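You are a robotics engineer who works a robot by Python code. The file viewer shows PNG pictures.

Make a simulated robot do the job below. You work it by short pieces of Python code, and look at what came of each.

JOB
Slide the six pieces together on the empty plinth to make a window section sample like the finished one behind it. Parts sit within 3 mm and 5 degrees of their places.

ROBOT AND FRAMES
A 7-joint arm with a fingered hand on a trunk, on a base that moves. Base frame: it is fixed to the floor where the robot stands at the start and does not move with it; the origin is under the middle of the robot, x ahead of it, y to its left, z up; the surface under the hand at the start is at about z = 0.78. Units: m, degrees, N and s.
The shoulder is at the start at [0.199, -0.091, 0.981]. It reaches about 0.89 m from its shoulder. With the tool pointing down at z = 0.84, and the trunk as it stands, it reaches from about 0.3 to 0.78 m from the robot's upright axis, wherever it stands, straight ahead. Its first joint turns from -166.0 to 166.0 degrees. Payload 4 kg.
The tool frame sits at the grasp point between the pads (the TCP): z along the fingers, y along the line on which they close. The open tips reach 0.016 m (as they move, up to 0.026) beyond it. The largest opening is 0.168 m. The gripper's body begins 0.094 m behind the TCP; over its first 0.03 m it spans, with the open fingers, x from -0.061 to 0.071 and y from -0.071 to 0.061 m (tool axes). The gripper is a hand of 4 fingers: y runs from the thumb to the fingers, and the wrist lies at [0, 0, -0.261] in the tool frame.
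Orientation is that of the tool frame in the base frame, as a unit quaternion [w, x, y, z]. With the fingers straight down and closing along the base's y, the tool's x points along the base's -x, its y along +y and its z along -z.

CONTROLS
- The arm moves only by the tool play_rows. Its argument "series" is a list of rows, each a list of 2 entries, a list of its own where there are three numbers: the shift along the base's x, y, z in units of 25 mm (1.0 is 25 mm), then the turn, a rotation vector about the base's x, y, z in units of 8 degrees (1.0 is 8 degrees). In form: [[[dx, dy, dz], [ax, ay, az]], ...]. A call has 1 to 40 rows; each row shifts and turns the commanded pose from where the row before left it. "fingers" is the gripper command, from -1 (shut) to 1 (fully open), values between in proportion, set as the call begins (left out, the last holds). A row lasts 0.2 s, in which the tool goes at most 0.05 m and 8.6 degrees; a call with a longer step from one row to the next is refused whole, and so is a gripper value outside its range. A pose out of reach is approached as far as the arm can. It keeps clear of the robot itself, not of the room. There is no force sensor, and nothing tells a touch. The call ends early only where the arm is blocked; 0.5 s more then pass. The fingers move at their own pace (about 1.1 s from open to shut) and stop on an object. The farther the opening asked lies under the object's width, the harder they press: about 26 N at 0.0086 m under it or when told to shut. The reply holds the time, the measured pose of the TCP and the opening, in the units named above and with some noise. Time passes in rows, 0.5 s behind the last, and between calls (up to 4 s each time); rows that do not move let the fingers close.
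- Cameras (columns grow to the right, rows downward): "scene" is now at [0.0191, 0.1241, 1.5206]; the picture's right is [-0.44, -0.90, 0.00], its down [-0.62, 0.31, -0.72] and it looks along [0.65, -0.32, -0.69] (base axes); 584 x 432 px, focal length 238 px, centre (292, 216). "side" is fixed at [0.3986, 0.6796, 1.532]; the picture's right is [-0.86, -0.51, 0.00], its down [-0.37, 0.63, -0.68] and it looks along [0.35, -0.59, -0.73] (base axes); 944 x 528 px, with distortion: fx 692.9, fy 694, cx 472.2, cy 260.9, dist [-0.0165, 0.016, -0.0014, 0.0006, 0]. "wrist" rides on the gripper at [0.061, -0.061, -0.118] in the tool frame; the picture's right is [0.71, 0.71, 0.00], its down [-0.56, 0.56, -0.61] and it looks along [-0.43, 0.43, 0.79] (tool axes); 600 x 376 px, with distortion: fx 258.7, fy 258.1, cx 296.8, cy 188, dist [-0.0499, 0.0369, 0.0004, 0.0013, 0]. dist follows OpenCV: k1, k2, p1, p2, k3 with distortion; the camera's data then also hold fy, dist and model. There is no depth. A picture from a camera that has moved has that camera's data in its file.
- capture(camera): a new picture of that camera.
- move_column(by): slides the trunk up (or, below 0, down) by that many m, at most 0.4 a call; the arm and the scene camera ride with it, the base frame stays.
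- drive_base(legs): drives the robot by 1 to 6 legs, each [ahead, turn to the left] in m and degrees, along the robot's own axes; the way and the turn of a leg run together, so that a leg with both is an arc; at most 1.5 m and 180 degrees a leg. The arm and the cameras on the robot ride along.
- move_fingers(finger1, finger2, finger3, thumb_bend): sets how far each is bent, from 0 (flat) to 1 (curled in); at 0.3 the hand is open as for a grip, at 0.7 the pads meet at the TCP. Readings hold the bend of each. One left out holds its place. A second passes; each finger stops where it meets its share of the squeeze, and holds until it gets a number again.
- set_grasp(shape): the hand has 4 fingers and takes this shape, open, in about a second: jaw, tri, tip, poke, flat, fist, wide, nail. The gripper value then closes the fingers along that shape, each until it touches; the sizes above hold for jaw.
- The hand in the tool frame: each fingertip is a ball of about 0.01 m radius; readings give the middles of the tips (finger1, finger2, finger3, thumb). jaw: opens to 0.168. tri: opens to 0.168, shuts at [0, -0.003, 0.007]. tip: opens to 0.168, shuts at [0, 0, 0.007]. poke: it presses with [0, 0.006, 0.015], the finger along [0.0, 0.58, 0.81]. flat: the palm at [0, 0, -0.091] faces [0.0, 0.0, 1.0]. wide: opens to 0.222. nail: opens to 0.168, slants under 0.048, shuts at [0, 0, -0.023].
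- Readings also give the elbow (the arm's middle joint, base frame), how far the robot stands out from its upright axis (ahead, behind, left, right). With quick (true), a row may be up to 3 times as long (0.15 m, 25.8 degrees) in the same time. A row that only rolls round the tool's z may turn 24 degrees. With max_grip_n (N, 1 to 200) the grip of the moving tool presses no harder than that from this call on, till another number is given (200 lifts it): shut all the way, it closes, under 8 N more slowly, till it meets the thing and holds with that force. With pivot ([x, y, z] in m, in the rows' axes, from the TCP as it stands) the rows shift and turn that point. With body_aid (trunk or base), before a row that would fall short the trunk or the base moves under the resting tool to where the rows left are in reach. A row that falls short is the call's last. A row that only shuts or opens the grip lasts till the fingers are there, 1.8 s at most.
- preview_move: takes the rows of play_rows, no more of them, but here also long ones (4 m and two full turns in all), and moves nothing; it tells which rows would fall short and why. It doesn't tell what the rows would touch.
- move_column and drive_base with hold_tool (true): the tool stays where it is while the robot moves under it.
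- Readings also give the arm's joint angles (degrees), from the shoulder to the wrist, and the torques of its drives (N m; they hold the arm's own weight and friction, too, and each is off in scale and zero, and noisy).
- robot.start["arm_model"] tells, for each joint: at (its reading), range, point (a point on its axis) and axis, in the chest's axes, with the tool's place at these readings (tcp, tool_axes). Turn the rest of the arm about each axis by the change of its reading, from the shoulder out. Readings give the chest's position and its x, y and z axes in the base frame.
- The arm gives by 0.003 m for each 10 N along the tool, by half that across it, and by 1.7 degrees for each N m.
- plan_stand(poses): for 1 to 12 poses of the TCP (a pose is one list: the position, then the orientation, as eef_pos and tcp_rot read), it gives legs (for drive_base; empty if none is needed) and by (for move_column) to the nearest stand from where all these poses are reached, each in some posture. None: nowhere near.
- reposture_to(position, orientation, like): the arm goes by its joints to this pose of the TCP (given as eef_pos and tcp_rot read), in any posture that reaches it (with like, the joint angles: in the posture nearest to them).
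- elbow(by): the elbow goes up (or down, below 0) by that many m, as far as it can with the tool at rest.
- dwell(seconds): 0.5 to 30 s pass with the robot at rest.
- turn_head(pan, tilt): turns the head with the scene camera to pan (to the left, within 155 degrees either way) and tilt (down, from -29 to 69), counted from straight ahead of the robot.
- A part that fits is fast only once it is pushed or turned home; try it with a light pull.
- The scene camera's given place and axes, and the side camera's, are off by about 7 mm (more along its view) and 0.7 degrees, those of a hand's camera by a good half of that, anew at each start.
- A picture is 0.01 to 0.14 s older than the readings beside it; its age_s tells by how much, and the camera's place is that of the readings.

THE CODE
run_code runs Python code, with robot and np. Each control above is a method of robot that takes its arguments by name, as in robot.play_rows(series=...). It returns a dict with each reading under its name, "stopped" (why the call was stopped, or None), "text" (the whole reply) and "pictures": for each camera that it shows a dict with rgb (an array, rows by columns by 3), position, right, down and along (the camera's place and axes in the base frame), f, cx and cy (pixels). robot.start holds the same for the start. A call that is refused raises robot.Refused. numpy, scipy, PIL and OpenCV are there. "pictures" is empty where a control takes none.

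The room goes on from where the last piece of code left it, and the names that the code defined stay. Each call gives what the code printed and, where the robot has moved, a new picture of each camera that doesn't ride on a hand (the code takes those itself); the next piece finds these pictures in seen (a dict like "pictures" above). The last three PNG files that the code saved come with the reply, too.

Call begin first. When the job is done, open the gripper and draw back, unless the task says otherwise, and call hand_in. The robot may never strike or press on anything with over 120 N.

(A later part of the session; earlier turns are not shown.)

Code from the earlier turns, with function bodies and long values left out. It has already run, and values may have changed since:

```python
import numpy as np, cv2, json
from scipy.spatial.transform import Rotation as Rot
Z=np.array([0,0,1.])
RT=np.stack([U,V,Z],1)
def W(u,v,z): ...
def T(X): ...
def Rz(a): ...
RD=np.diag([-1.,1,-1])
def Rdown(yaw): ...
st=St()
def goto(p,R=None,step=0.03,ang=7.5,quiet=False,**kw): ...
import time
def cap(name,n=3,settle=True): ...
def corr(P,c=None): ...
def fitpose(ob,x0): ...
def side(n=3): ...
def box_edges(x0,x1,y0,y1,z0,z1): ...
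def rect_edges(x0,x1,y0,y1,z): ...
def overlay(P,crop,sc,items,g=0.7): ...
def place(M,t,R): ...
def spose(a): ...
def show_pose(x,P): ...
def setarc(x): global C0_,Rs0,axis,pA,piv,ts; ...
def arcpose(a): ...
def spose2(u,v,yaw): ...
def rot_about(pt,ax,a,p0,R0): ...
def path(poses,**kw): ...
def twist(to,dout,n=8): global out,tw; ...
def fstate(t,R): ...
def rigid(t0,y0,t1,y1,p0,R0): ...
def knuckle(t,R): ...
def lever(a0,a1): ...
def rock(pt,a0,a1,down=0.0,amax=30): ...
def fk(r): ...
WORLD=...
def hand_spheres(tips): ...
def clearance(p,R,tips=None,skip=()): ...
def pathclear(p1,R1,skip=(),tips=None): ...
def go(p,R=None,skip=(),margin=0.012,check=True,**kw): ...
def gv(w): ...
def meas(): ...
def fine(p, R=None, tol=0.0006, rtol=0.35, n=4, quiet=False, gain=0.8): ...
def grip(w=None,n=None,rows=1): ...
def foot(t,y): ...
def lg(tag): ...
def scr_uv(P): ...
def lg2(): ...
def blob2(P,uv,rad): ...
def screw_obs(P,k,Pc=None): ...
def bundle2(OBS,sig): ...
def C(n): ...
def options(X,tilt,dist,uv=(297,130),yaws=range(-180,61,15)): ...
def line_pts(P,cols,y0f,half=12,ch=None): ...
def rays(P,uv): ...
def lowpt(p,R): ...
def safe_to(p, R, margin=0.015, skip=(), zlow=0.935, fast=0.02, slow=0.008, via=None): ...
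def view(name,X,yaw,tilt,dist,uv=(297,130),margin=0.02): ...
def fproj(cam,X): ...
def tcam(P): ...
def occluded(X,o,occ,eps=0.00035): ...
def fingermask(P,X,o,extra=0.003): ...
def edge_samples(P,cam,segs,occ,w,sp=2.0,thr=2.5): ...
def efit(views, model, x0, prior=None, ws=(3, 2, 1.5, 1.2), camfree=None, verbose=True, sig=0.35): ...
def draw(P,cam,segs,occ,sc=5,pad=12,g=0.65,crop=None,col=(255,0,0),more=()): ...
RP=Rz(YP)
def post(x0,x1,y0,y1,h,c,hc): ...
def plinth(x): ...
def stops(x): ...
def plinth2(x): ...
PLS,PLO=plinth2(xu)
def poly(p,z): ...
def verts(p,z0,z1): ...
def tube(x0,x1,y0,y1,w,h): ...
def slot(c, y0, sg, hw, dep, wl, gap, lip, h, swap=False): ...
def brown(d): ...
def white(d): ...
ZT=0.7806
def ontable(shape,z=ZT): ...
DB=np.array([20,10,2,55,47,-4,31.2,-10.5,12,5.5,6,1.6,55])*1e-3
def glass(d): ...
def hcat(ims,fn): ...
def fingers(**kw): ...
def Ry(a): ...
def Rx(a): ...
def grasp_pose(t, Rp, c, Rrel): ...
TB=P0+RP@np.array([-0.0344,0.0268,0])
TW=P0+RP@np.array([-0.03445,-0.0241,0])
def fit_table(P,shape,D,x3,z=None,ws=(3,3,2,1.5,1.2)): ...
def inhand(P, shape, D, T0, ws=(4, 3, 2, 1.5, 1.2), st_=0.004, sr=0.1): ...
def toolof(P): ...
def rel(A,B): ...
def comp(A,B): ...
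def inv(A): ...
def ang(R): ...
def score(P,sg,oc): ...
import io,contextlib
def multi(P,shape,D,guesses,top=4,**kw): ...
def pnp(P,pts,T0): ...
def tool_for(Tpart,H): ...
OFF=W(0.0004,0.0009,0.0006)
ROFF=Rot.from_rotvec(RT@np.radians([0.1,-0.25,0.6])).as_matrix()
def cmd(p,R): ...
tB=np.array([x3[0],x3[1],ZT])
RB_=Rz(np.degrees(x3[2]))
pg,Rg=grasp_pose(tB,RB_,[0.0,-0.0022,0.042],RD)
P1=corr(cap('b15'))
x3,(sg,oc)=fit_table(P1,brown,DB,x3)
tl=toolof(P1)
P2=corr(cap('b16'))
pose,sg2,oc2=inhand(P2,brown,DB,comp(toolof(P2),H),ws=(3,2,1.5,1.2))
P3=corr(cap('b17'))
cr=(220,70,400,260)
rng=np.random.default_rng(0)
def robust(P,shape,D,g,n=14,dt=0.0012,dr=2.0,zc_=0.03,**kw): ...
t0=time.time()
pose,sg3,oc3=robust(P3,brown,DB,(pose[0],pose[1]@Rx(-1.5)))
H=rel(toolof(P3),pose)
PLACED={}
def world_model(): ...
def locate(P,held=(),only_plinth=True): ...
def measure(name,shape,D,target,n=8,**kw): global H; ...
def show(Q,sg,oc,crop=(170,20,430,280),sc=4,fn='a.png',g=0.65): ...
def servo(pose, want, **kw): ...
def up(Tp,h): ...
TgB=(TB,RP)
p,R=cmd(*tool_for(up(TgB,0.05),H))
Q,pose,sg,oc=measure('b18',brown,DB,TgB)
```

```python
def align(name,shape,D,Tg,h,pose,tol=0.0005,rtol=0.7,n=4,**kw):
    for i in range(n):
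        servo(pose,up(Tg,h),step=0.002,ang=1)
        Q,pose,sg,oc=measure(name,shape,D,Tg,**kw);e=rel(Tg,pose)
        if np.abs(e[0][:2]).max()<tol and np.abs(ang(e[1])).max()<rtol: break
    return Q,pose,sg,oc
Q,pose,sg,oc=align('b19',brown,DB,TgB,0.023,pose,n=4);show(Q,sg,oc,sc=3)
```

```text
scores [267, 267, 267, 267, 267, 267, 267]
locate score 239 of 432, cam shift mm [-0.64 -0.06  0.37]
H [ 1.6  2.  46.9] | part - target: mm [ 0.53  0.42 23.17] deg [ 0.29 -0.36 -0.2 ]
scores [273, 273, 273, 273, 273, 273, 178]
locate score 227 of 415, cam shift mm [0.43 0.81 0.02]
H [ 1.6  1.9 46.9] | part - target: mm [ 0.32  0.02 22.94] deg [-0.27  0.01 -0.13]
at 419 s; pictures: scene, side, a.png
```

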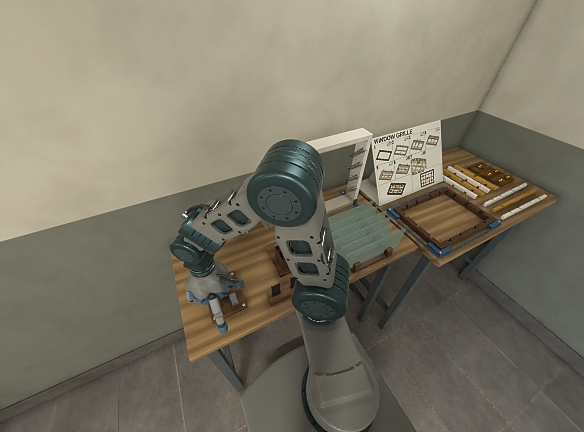

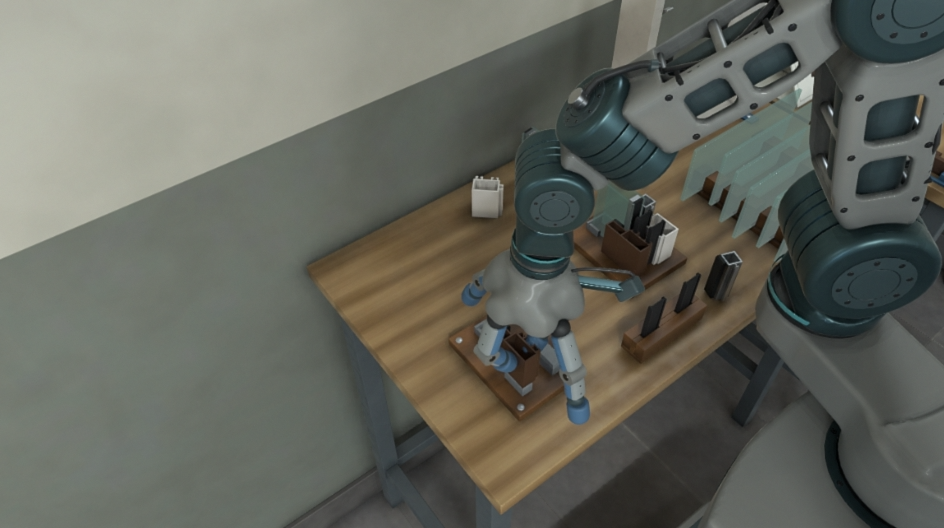

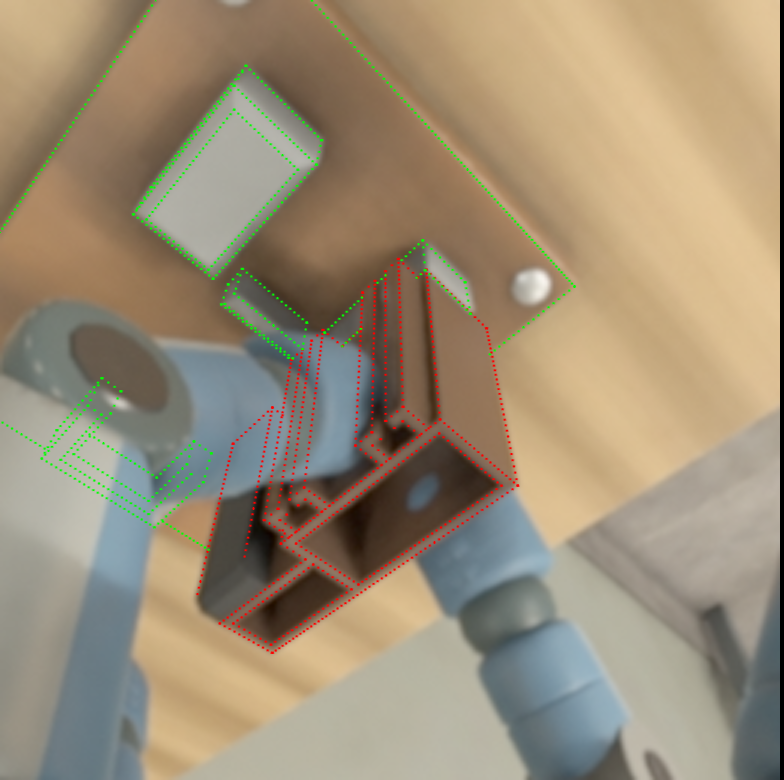

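```python
goto(st.p-Z*0.010,step=0.0015);Q,pose,sg,oc=measure('b20',brown,DB,TgB,n=4);print(st.r['joint torques'])
e=rel(TgB,pose)
if e[0][2]<0.015:
    goto(st.p-Z*(e[0][2]+0.001),step=0.002);Q,pose,sg,oc=measure('b21',brown,DB,TgB,n=4);print(st.r['joint torques'])
show(Q,sg,oc,sc=3)
```

```text
t 420.5 uvz [0.4544 0.4562 0.8523] err mm [ 0.9 -0.3 -0. ] rot [ 0.1 -0.4  0.3] w 0.0205 stop None
scores [264, 264, 264, 264, 136]
locate score 207 of 381, cam shift mm [-0.86  0.18 -0.59]
H [ 1.7  1.9 46.8] | part - target: mm [ 1.39 -0.2  12.34] deg [-0.11 -0.06 -0.42]
[-0.4, 0.52, -10.74, -3.74, -0.05, -0.08, 0.01]
 t 422.7 uvz [0.4521 0.456  0.8402] err mm [-1.3 -0.4  1.2] rot [-0.  -0.4  0.3] w 0.0206 stop None
scores [257, 257, 257, 257, 257]
locate score 204 of 330, cam shift mm [-0.27  0.76  0.26]
H [ 2.   1.7 46.3] | part - target: mm [-0.29 -0.11  1.43] deg [-0.37  0.18 -0.11]
[-0.52, 0.58, -9.7, -3.3, -0.06, -0.23, 0.03]
at 423 s; pictures: scene, side, a.png
```

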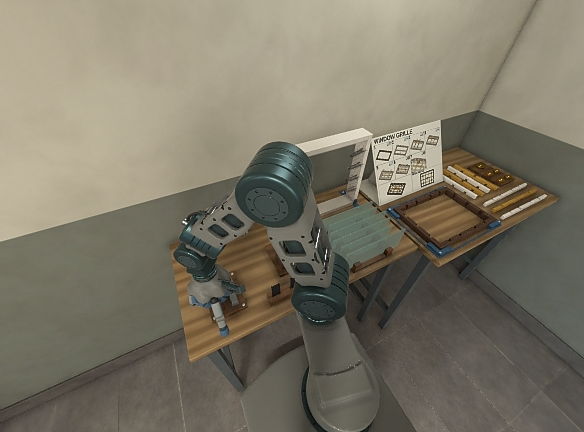

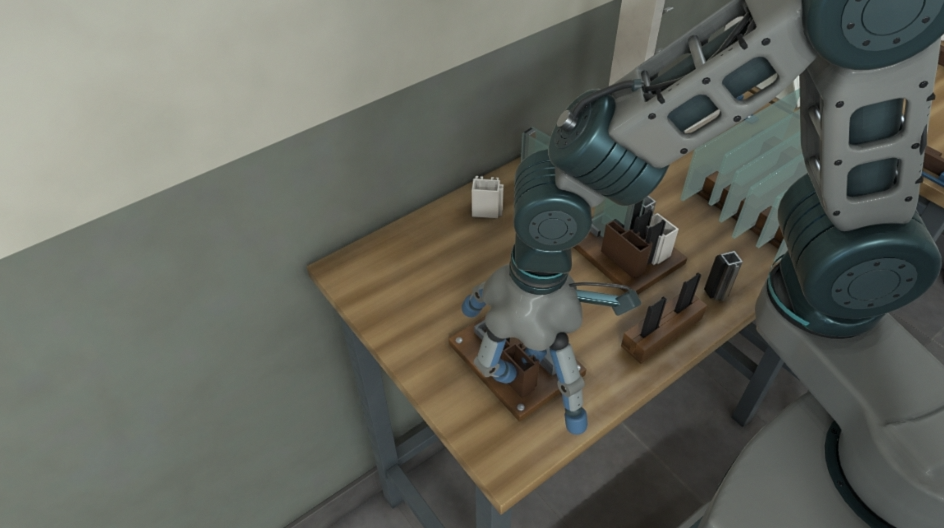

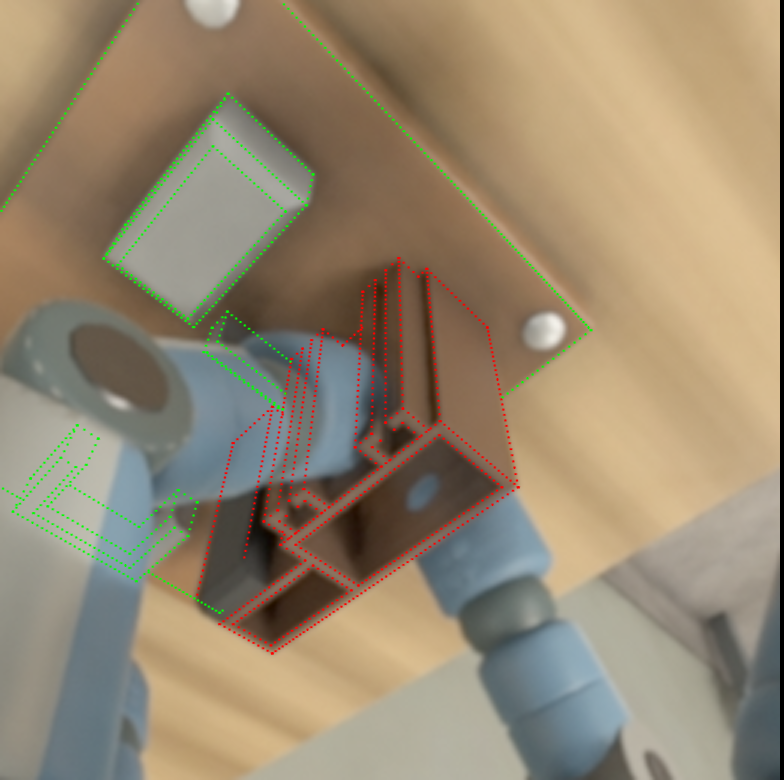

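```python
goto(st.p-Z*0.001,step=0.001);print(st.r['joint torques'])
grip(0.05,rows=5)
goto(st.p+Z*0.03,step=0.005);goto(st.p+Z*0.02,step=0.01)
PLACED['brown']=(brown,DB,TgB);WORLD['asm']=(TB[0]+0.0135,TB[1]-0.003,0.034,0.013,0,0.849)
def check_placed(name,key,n=6):
    shape,D,Tg=PLACED[key];P=corr(cap(name));Q=locate(P)
    pose,sg,oc=robust(Q,shape,D,Tg,n=n,dt=0.0007,dr=1.0);e=rel(Tg,pose);print(key,'off its place: mm',np.round(e[0]*1e3,2),'deg',ang(e[1]));return Q,pose,sg,oc
Q,pose,sg,oc=check_placed('b22','brown');show(Q,sg,oc,sc=3)
```

```text
t 423.7 uvz [0.4521 0.456  0.8401] err mm [-1.3 -0.4  2.1] rot [-0.  -0.4  0.3] w 0.0211 stop None
[-1.09, 0.36, -8.5, -2.95, -0.09, -0.26, 0.02]
grip 0.0503 [0.04, 0.58, 0.05, 0.58] [0.0, 0.0338, 0.0071] [-0.0005, -0.035, 0.0059]
 t 427.5 uvz [0.454  0.4548 0.8672] err mm [ 0.6 -1.6 -0.8] rot [-0.  -0.4  0.3] w 0.0503 stop None
 t 428.5 uvz [0.4541 0.4545 0.888 ] err mm [ 0.6 -1.9  0. ] rot [ 0.1 -0.4  0.3] w 0.0503 stop None
locate score 240 of 367, cam shift mm [-0.42 -0.21  0.23]
scores [228, 228, 228, 228, 228, 116, 115]
brown off its place: mm [-0.4   0.23  1.38] deg [-0.36  0.16 -0.11]
at 429 s; pictures: scene, side, a.png
```

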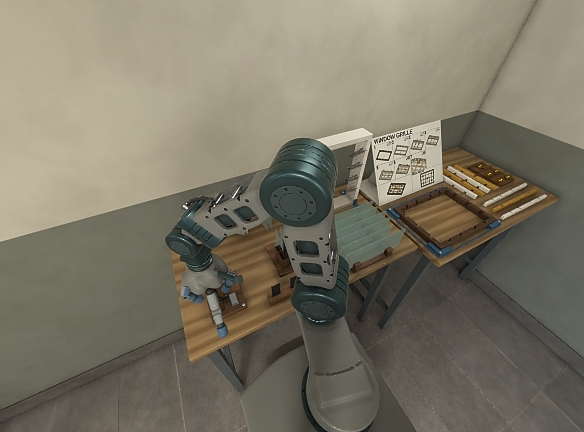

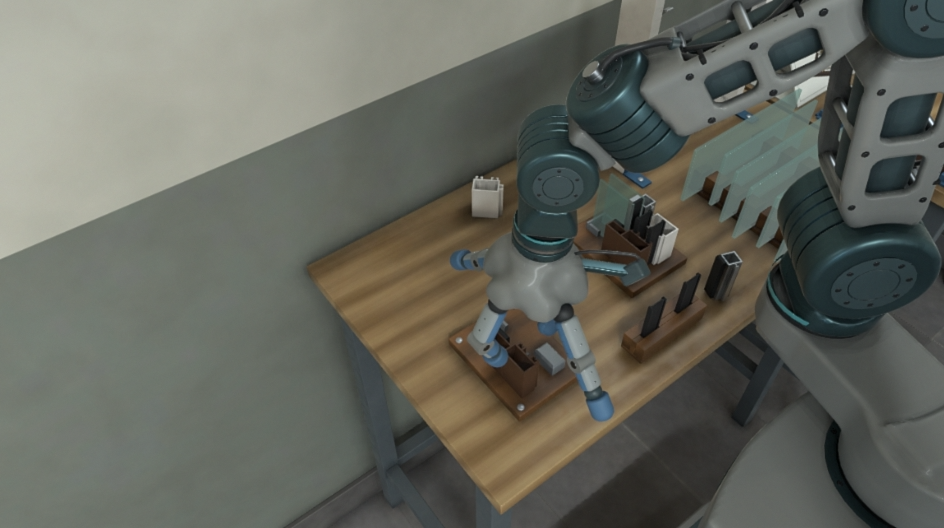

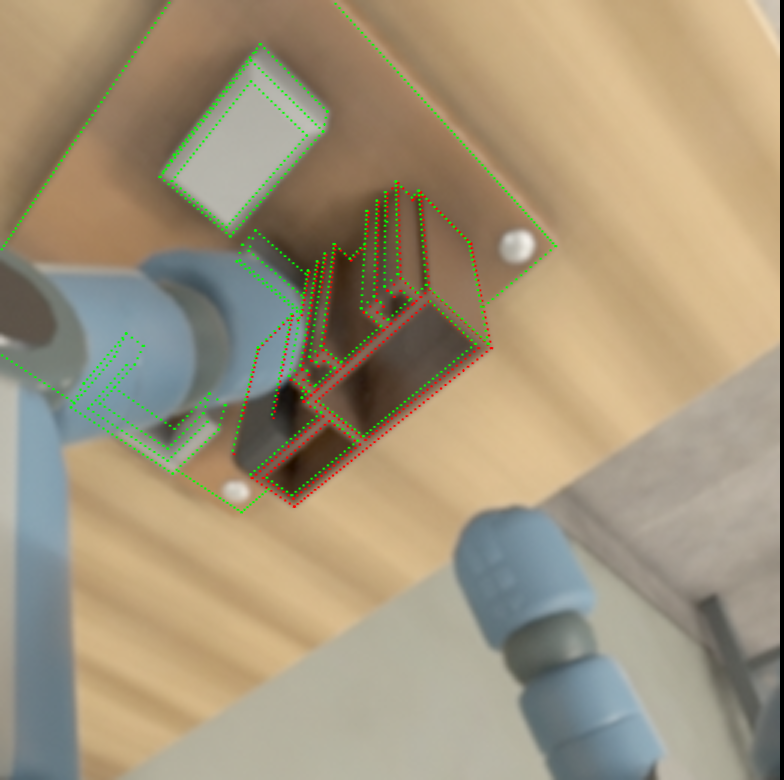

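```python
ZP=0.794;TB[2]=ZP;TW[2]=ZP;TgB=(TB,RP);TgW=(TW,RP);PLACED['brown']=(brown,DB,(pose[0].copy(),Rz(ang(pose[1])[2])))
go(st.p+Z*0.06,step=0.015,quiet=True)
go(W(0.60,0.38,0.96),Rdown(-42),step=0.02,ang=5)
st.r=robot.set_grasp(shape='jaw');st.r=robot.dwell(seconds=0.5);grip(0.075,rows=6);print(st.r['fingertips'])
DW=np.array([20,13,2,55,12,5.5,6,1.6,-2,5.5,6,55])*1e-3
tW=np.array([0.7338,0.2941,ZT]);RW_=Rz(-132.5)
RrelW=Rz(90)@RD
pg,Rg=grasp_pose(tW,RW_,[0.002,0,0.042],RrelW);Rg=RT@Ry(-5)@RT.T@Rg;print(T(Rg[:,2]),clearance(pg,Rg))
p,R=cmd(pg,Rg);go(p+Z*0.11,R,step=0.015);go(p+Z*0.045,R,step=0.01)
P=corr(cap('w3'));pose,sg,oc=robust(P,white,DW,(tW,RW_),dt=0.001,dr=1.0,sr=0.02);print(pose[0],ang(pose[1]))
hcat([draw(P,tcam(P),sg,oc,4,crop=(200,40,400,260),g=1.3)],'a.png')
```

```text
t 432.5 uvz [0.6003 0.379  0.9597] err mm [ 0.3 -1.  -0.3] rot [ 0.3 -0.1  0.8] w 0.0503 stop None
grip 0.0743 [0.52, 0.52, 0.52, 0.52] [0.0003, 0.0472, 0.0076] [0.0009, -0.0475, 0.0065]
[[0.0468, -0.0009, 0.006], [0.0003, 0.0472, 0.0076], [-0.0466, 0.0006, 0.0069], [0.0009, -0.0475, 0.0065]]
[ 0.0872  0.     -0.9962] {'table': np.float64(0.027327860061358632), 'wall': np.float64(0.01933063230052796), 'frame': np.float64(0.16462544532637965), 'rack': np.float64(0.20965384703211784), 'plinth': np.float64(0.12101471322206932), 'holder': np.float64(0.1914104078310712), 'bead': np.float64(0.24346226683266917), 'white': np.float64(0.008506192721987528), 'glass': np.float64(0.031839152617329294), 'sample': np.float64(0.05227612389456515), 'asm': np.float64(0.18870116194141878)}
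 t 439.4 uvz [0.7327 0.2916 0.9378] err mm [ 0.6 -0.1 -0.7] rot [ 0.2 -0.   0.8] w 0.0744 stop None
 t 441.2 uvz [0.7321 0.2906 0.8726] err mm [ 0.  -1.1 -0.9] rot [ 0.  -0.1  0.8] w 0.0744 stop None
scores [248, 248, 248, 248, 248, 247, 247]
[0.7335 0.2944 0.7808] [  -0.17    0.26 -133.21]
at 442 s; pictures: scene, side, a.png
```

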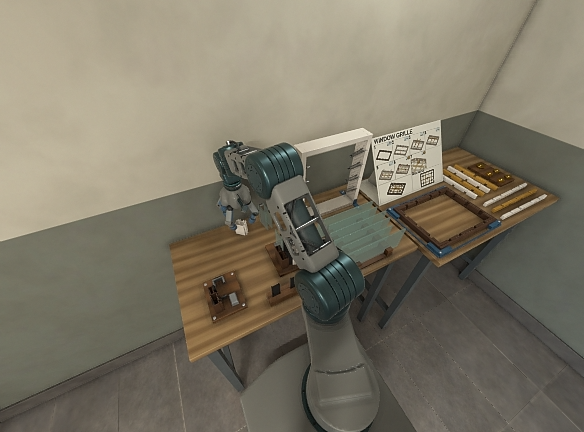

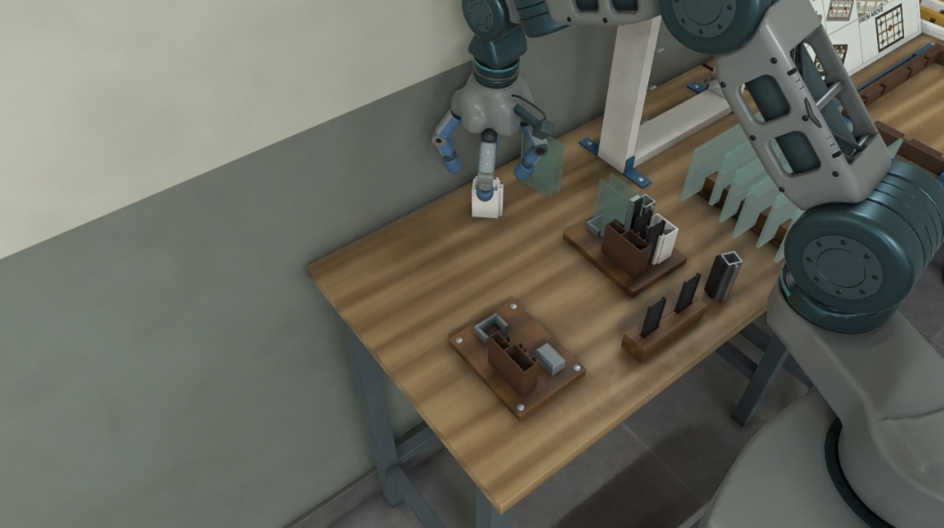

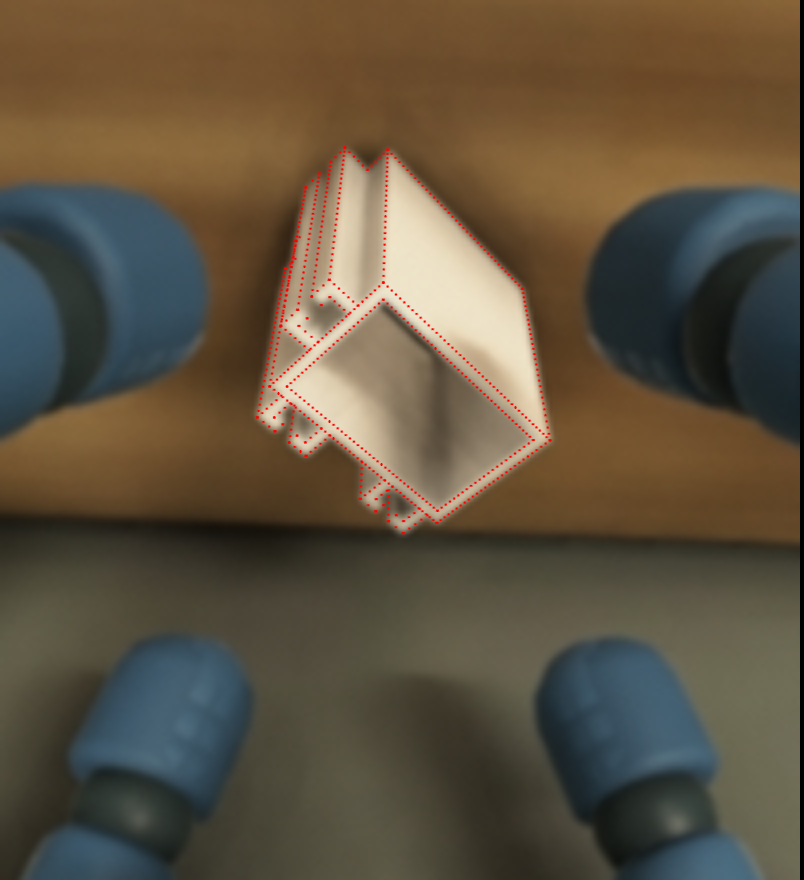

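```python
import inspect
print(WORLD)
print(st.p, T(st.p), p, T(p))
print(st.r.keys())
```

```text
{'table': (0.58, 0.0, 0.225, 0.575, 0, 0.781), 'wall': (1.313, 0.2, 0.5, 2, 0, 3.0), 'frame': (0.7, -0.09, 0.035, 0.15, 0, 1.25), 'rack': (0.475, -0.08, 0.095, 0.125, 0, 0.895), 'plinth': (0.489, 0.4327, 0.0725, 0.055, 0, 0.812), 'holder': (0.412, 0.24, 0.022, 0.065, 0, 0.87), 'bead': (0.41, 0.122, 0.02, 0.02, 0, 0.858), 'white': (0.7338, 0.2935, 0.026, 0.019, 48, 0.837), 'glass': (np.float64(0.7276941626036345), np.float64(0.18861242836742326), 0.034, 0.013, np.float64(188.17586458478198), 0.878), 'sample': (0.5419, 0.1828, 0.0725, 0.055, 0, 0.892), 'asm': (np.float64(0.4681631947299115), np.float64(0.4564435993821019), 0.034, 0.013, 0, 0.849)}
[ 0.788  -0.0092  0.8735] [0.732  0.2917 0.8735] [ 0.788  -0.0092  0.8285] [0.732  0.2917 0.8285]
dict_keys(['stopped', 'text', 't', 'eef_pos', 'tcp_rot', 'grip_width', 'shape', 'bend', 'fingertips', 'joint angles', 'joint torques', 'elbow', 'trunk travel left (down, up)', 'robot x, y, heading', 'stands out', 'chest position', 'chest axes', 'head pan, tilt', 'pictures'])
at 442 s; pictures: none, as the robot has not moved
```

```python
P=cap('w_pre')
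Q=corr(P)
print(type(white), type(DW))
print(tW, RW_)
from PIL import Image
Image.fromarray(P['rgb']).resize((1500,940),Image.LANCZOS).save('a.png')
import dis
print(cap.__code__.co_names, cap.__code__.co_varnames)
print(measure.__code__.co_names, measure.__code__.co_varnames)
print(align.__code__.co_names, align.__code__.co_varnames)
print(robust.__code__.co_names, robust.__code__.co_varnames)
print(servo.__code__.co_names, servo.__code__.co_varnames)
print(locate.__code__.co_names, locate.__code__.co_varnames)
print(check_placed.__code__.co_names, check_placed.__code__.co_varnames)
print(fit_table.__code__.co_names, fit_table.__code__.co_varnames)
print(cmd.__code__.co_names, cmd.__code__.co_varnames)
```

```text
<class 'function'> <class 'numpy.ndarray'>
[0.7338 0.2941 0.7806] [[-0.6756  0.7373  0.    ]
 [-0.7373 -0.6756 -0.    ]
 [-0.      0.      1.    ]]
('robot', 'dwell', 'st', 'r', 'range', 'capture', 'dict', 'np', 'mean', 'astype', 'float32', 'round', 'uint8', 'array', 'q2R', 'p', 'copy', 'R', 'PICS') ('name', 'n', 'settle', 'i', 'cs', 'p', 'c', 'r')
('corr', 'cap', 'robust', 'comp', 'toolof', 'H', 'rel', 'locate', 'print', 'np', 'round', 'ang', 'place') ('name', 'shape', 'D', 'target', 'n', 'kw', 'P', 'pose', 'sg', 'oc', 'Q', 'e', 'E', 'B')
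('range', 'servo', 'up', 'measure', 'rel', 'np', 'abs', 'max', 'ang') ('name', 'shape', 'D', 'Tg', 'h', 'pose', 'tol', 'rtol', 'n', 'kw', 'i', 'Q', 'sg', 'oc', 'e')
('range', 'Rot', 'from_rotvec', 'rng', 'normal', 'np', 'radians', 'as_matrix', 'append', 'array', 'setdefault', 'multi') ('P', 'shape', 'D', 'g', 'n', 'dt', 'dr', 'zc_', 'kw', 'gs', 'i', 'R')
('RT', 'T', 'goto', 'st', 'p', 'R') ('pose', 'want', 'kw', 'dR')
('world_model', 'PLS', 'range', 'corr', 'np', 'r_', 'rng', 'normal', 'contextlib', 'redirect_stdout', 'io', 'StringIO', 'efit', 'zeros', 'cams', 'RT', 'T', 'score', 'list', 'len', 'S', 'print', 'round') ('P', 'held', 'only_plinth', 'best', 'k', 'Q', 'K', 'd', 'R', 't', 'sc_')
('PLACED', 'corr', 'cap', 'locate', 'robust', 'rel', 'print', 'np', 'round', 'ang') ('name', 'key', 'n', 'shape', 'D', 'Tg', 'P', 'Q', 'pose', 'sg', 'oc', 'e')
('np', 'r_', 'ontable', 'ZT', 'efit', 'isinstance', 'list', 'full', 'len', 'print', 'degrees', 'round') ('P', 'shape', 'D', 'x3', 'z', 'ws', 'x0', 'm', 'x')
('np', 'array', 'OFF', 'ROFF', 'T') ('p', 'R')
at 442 s; pictures: scene, side, a.png
```

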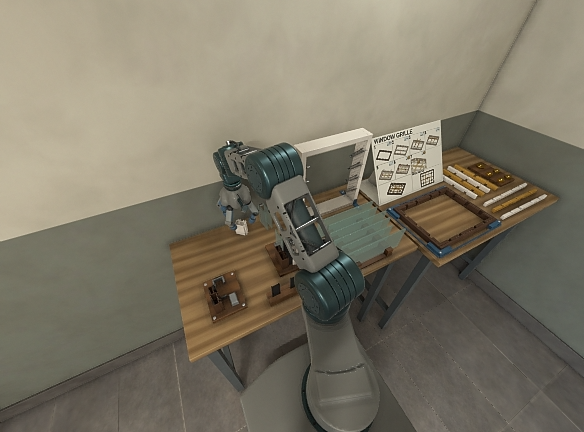

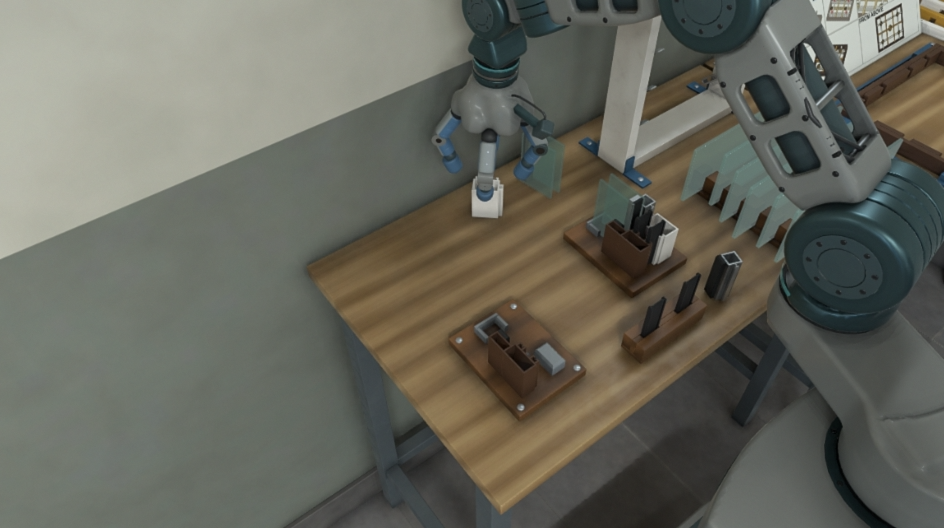

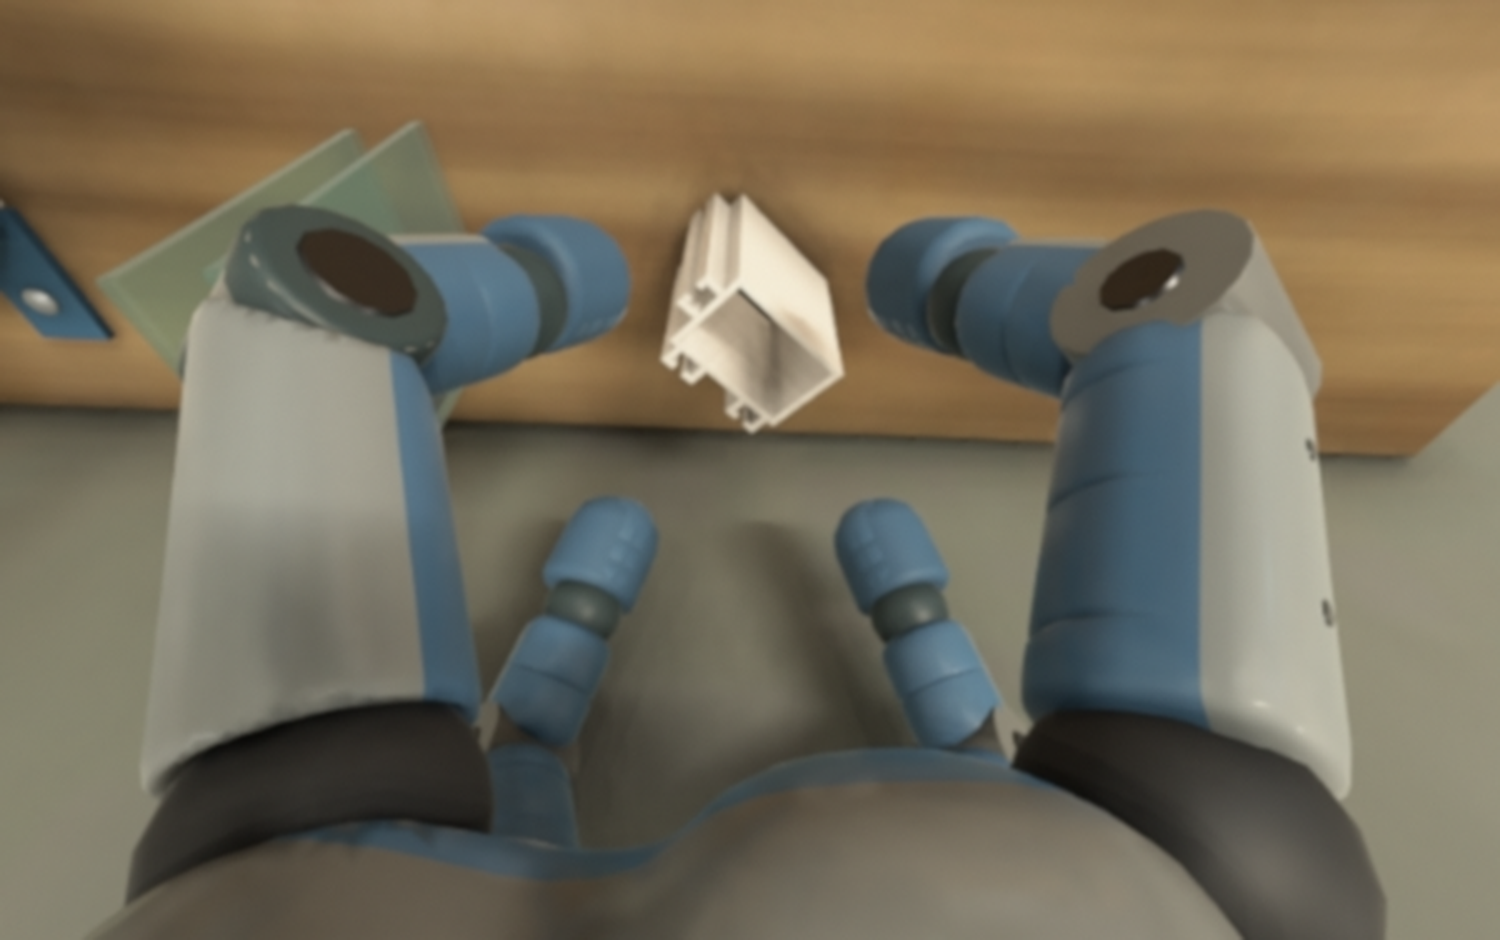

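```python
res=robust(Q,white,DW,(tW,RW_),n=6)
print(type(res),len(res))
pose,sg,oc=res
print(pose[0],ang(pose[1]))
show(Q,sg,oc)
print(clearance(p,R,skip=('white',)))
print(st.r['fingertips'])
print(R)
```

```text
scores [248, 248, 248, 248, 156, 148, 113]
<class 'tuple'> 3
[0.7335 0.2944 0.7807] [  -0.17    0.3  -133.19]
Traceback (most recent call last):
  File "code88", line 5, in <module>
    show(Q,sg,oc)
    ~~~~^^^^^^^^^
  File "code81", line 27, in show
    ws_,wo=world_model();hcat([draw(Q,tcam(Q),sg,oc+wo,sc,crop=crop,g=g,more=[(ws_,(0,255,0))])],fn)
                               ~~~~^^^^^^^^^^^^^^^^^^^^^^^^^^^^^^^^^^^^^^^^^^^^^^^^^^^^^^^^^^^^
  File "code59", line 74, in draw
    n=max(int(np.linalg.norm(np.diff(fproj(cam,np.array([a,b])),axis=0))*sc/5),2);X=a+(b-a)*np.linspace(0,1,n)[:,None]
                                                                                            ~~~~~~~~~~~^^^^^^^
numpy._core._exceptions._ArrayMemoryError: Unable to allocate 367. GiB for an array with shape (49237103835,) and data type float64
at 442 s; pictures: none, as the robot has not moved
```

```python
print(clearance(p,R,skip=('white',)))
go(p,R,step=0.005,skip=('white',),margin=0.008)
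P=cap('w_low');Q=corr(P)
pose,sg,oc=robust(Q,white,DW,(tW,RW_),n=4)
print(pose[0],ang(pose[1]))
hcat([draw(Q,tcam(Q),sg,oc,4,crop=(150,20,450,300),g=0.8)],'a.png')
print(st.r['fingertips'])
tp=toolof(Q);print(rel(tp,pose)[0], rel(pose,tp)[0], ang(rel(pose,tp)[1]))
```

```text
{'table': np.float64(0.026926610495372216), 'wall': np.float64(0.02001976402847856), 'frame': np.float64(0.1640540572106479), 'rack': np.float64(0.209057321380483), 'plinth': np.float64(0.12114378492835852), 'holder': np.float64(0.19143273614525938), 'bead': np.float64(0.2436508501802969), 'glass': np.float64(0.03028408596796441), 'sample': np.float64(0.05150282056029107), 'asm': np.float64(0.18903105007969018)}
 t 444.6 uvz [0.7322 0.2908 0.8273] err mm [ 0.2 -0.9 -1.2] rot [ 0.  -0.1  0.8] w 0.0744 stop None
scores [310, 310, 310, 159, 131]
[0.7335 0.2932 0.7806] [  -0.15    0.2  -133.33]
[[0.0468, -0.0009, 0.006], [0.0003, 0.0472, 0.0076], [-0.0466, 0.0006, 0.0069], [0.0009, -0.0475, 0.0065]]
[0.0038 0.001  0.0468] [0.0036 0.0008 0.0468] [-127.92  125.86    7.72]
at 445 s; pictures: scene, side, a.png
```

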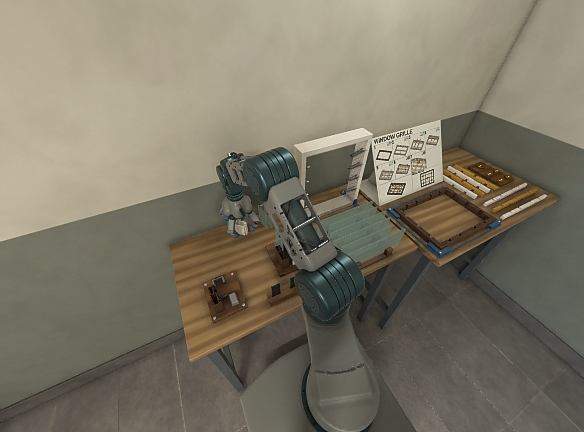

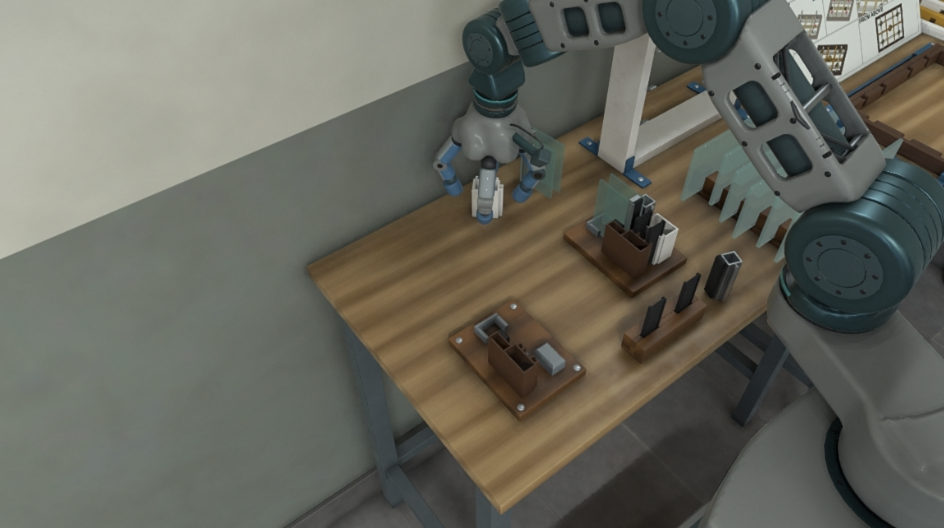

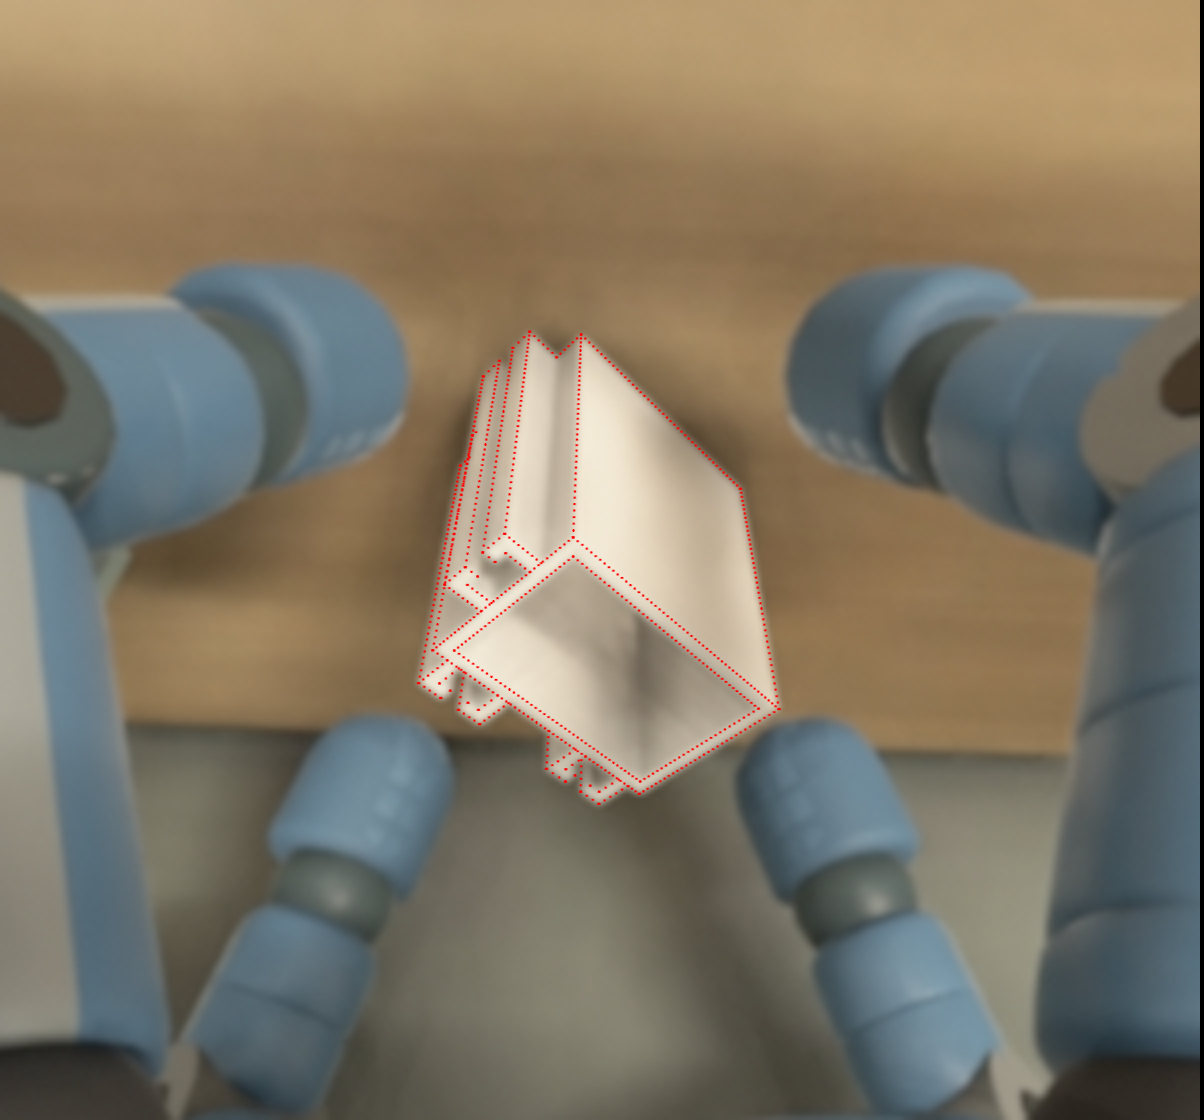

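```python
grip(None,18,rows=6)
P=cap('w_grip');Q=corr(P)
pose,sg,oc=robust(Q,white,DW,pose,n=8,dr=3)
print(pose[0],ang(pose[1]))
hcat([draw(Q,tcam(Q),sg,oc,4,crop=(150,20,450,300),g=0.8)],'a.png')
print(st.r['fingertips'],st.r['grip_width'],st.r['bend'])
tp=toolof(Q);print(rel(tp,pose)[0], rel(pose,tp)[0], ang(rel(pose,tp)[1]))
```

```text
grip 0.0383 [0.65, 0.61, 0.65, 0.6] [-0.0003, 0.0292, 0.0066] [-0.0003, -0.0301, 0.0062]
scores [217, 217, 217, 217, 169, 142, 110]
[0.7353 0.2922 0.7815] [   1.99   -2.11 -136.58]
[[0.0199, 0.0001, 0.0057], [-0.0003, 0.0292, 0.0066], [-0.0215, 0.0007, 0.0051], [-0.0003, -0.0301, 0.0062]] 0.0383 [0.65, 0.61, 0.65, 0.6]
[0.0018 0.0014 0.0458] [0.0033 0.0009 0.0457] [ 131.16 -121.98   -4.24]
at 448 s; pictures: scene, side, a.png
```

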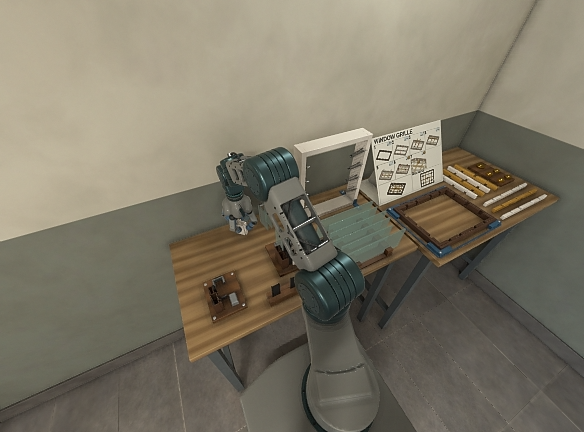

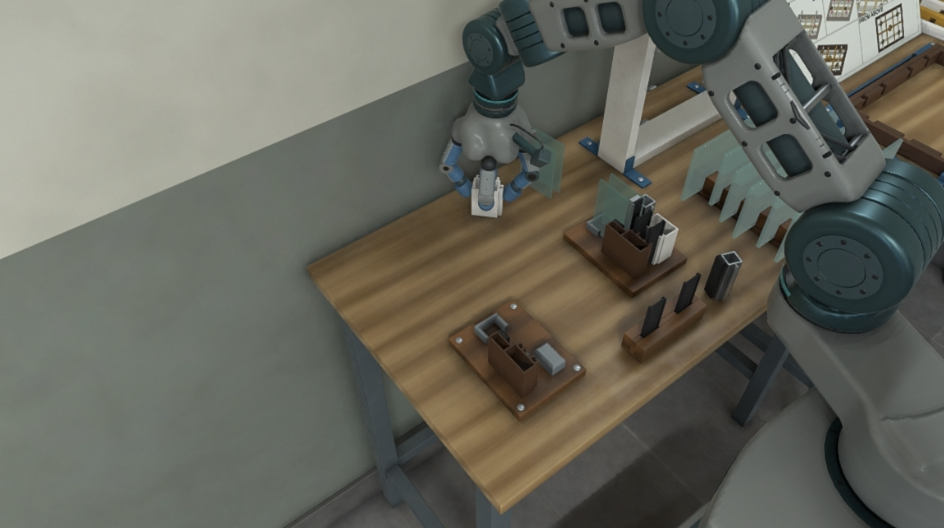

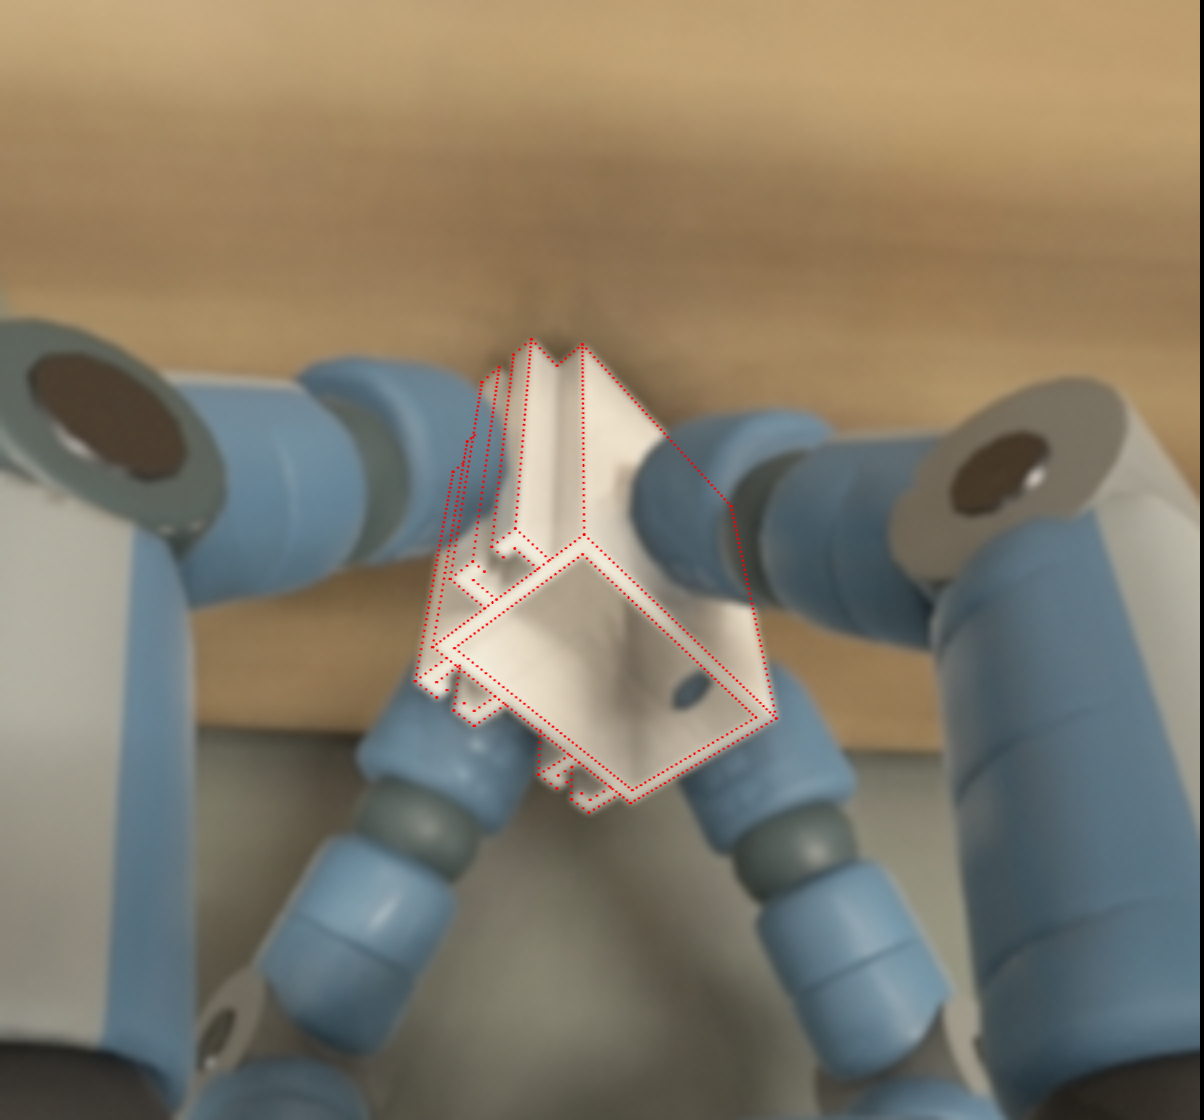

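```python
H=rel(tp,pose)
WORLD.pop('white')
go(st.p+np.array([0,0,0.03]),st.R,step=0.005,margin=0.008)
go(W(0.715,0.305,0.90),st.R,step=0.01,margin=0.008)
P=cap('w_lift');Q=corr(P)
tp=toolof(Q)
pose,sg,oc=robust(Q,white,DW,comp(tp,H),n=6,dr=2)
print(pose[0],ang(pose[1]))
H2=rel(tp,pose);print(H[0],H2[0],ang(H[1].T@H2[1]));H=H2
hcat([draw(Q,tcam(Q),sg,oc,4,crop=(150,20,450,300),g=0.8)],'a.png')
print(st.r['joint angles'])
```

```text
t 450.0 uvz [0.7312 0.2909 0.8586] err mm [-0.8 -0.8  0.1] rot [ 0.1 -0.1  0.6] w 0.0383 stop None
 t 451.6 uvz [0.7146 0.3047 0.8996] err mm [-0.4 -0.3 -0.4] rot [ 0.  -0.1  0.8] w 0.0383 stop None
scores [213, 211, 166, 163, 145, 145, 142]
[0.7187 0.3063 0.8533] [   1.55   -0.6  -136.56]
[0.0018 0.0014 0.0458] [0.0021 0.0016 0.0462] [-1.26 -0.05  0.1 ]
[18.1, -30.6, 33.8, 83.7, 1.9, 57.8, -37.3]
at 452 s; pictures: scene, side, a.png
```

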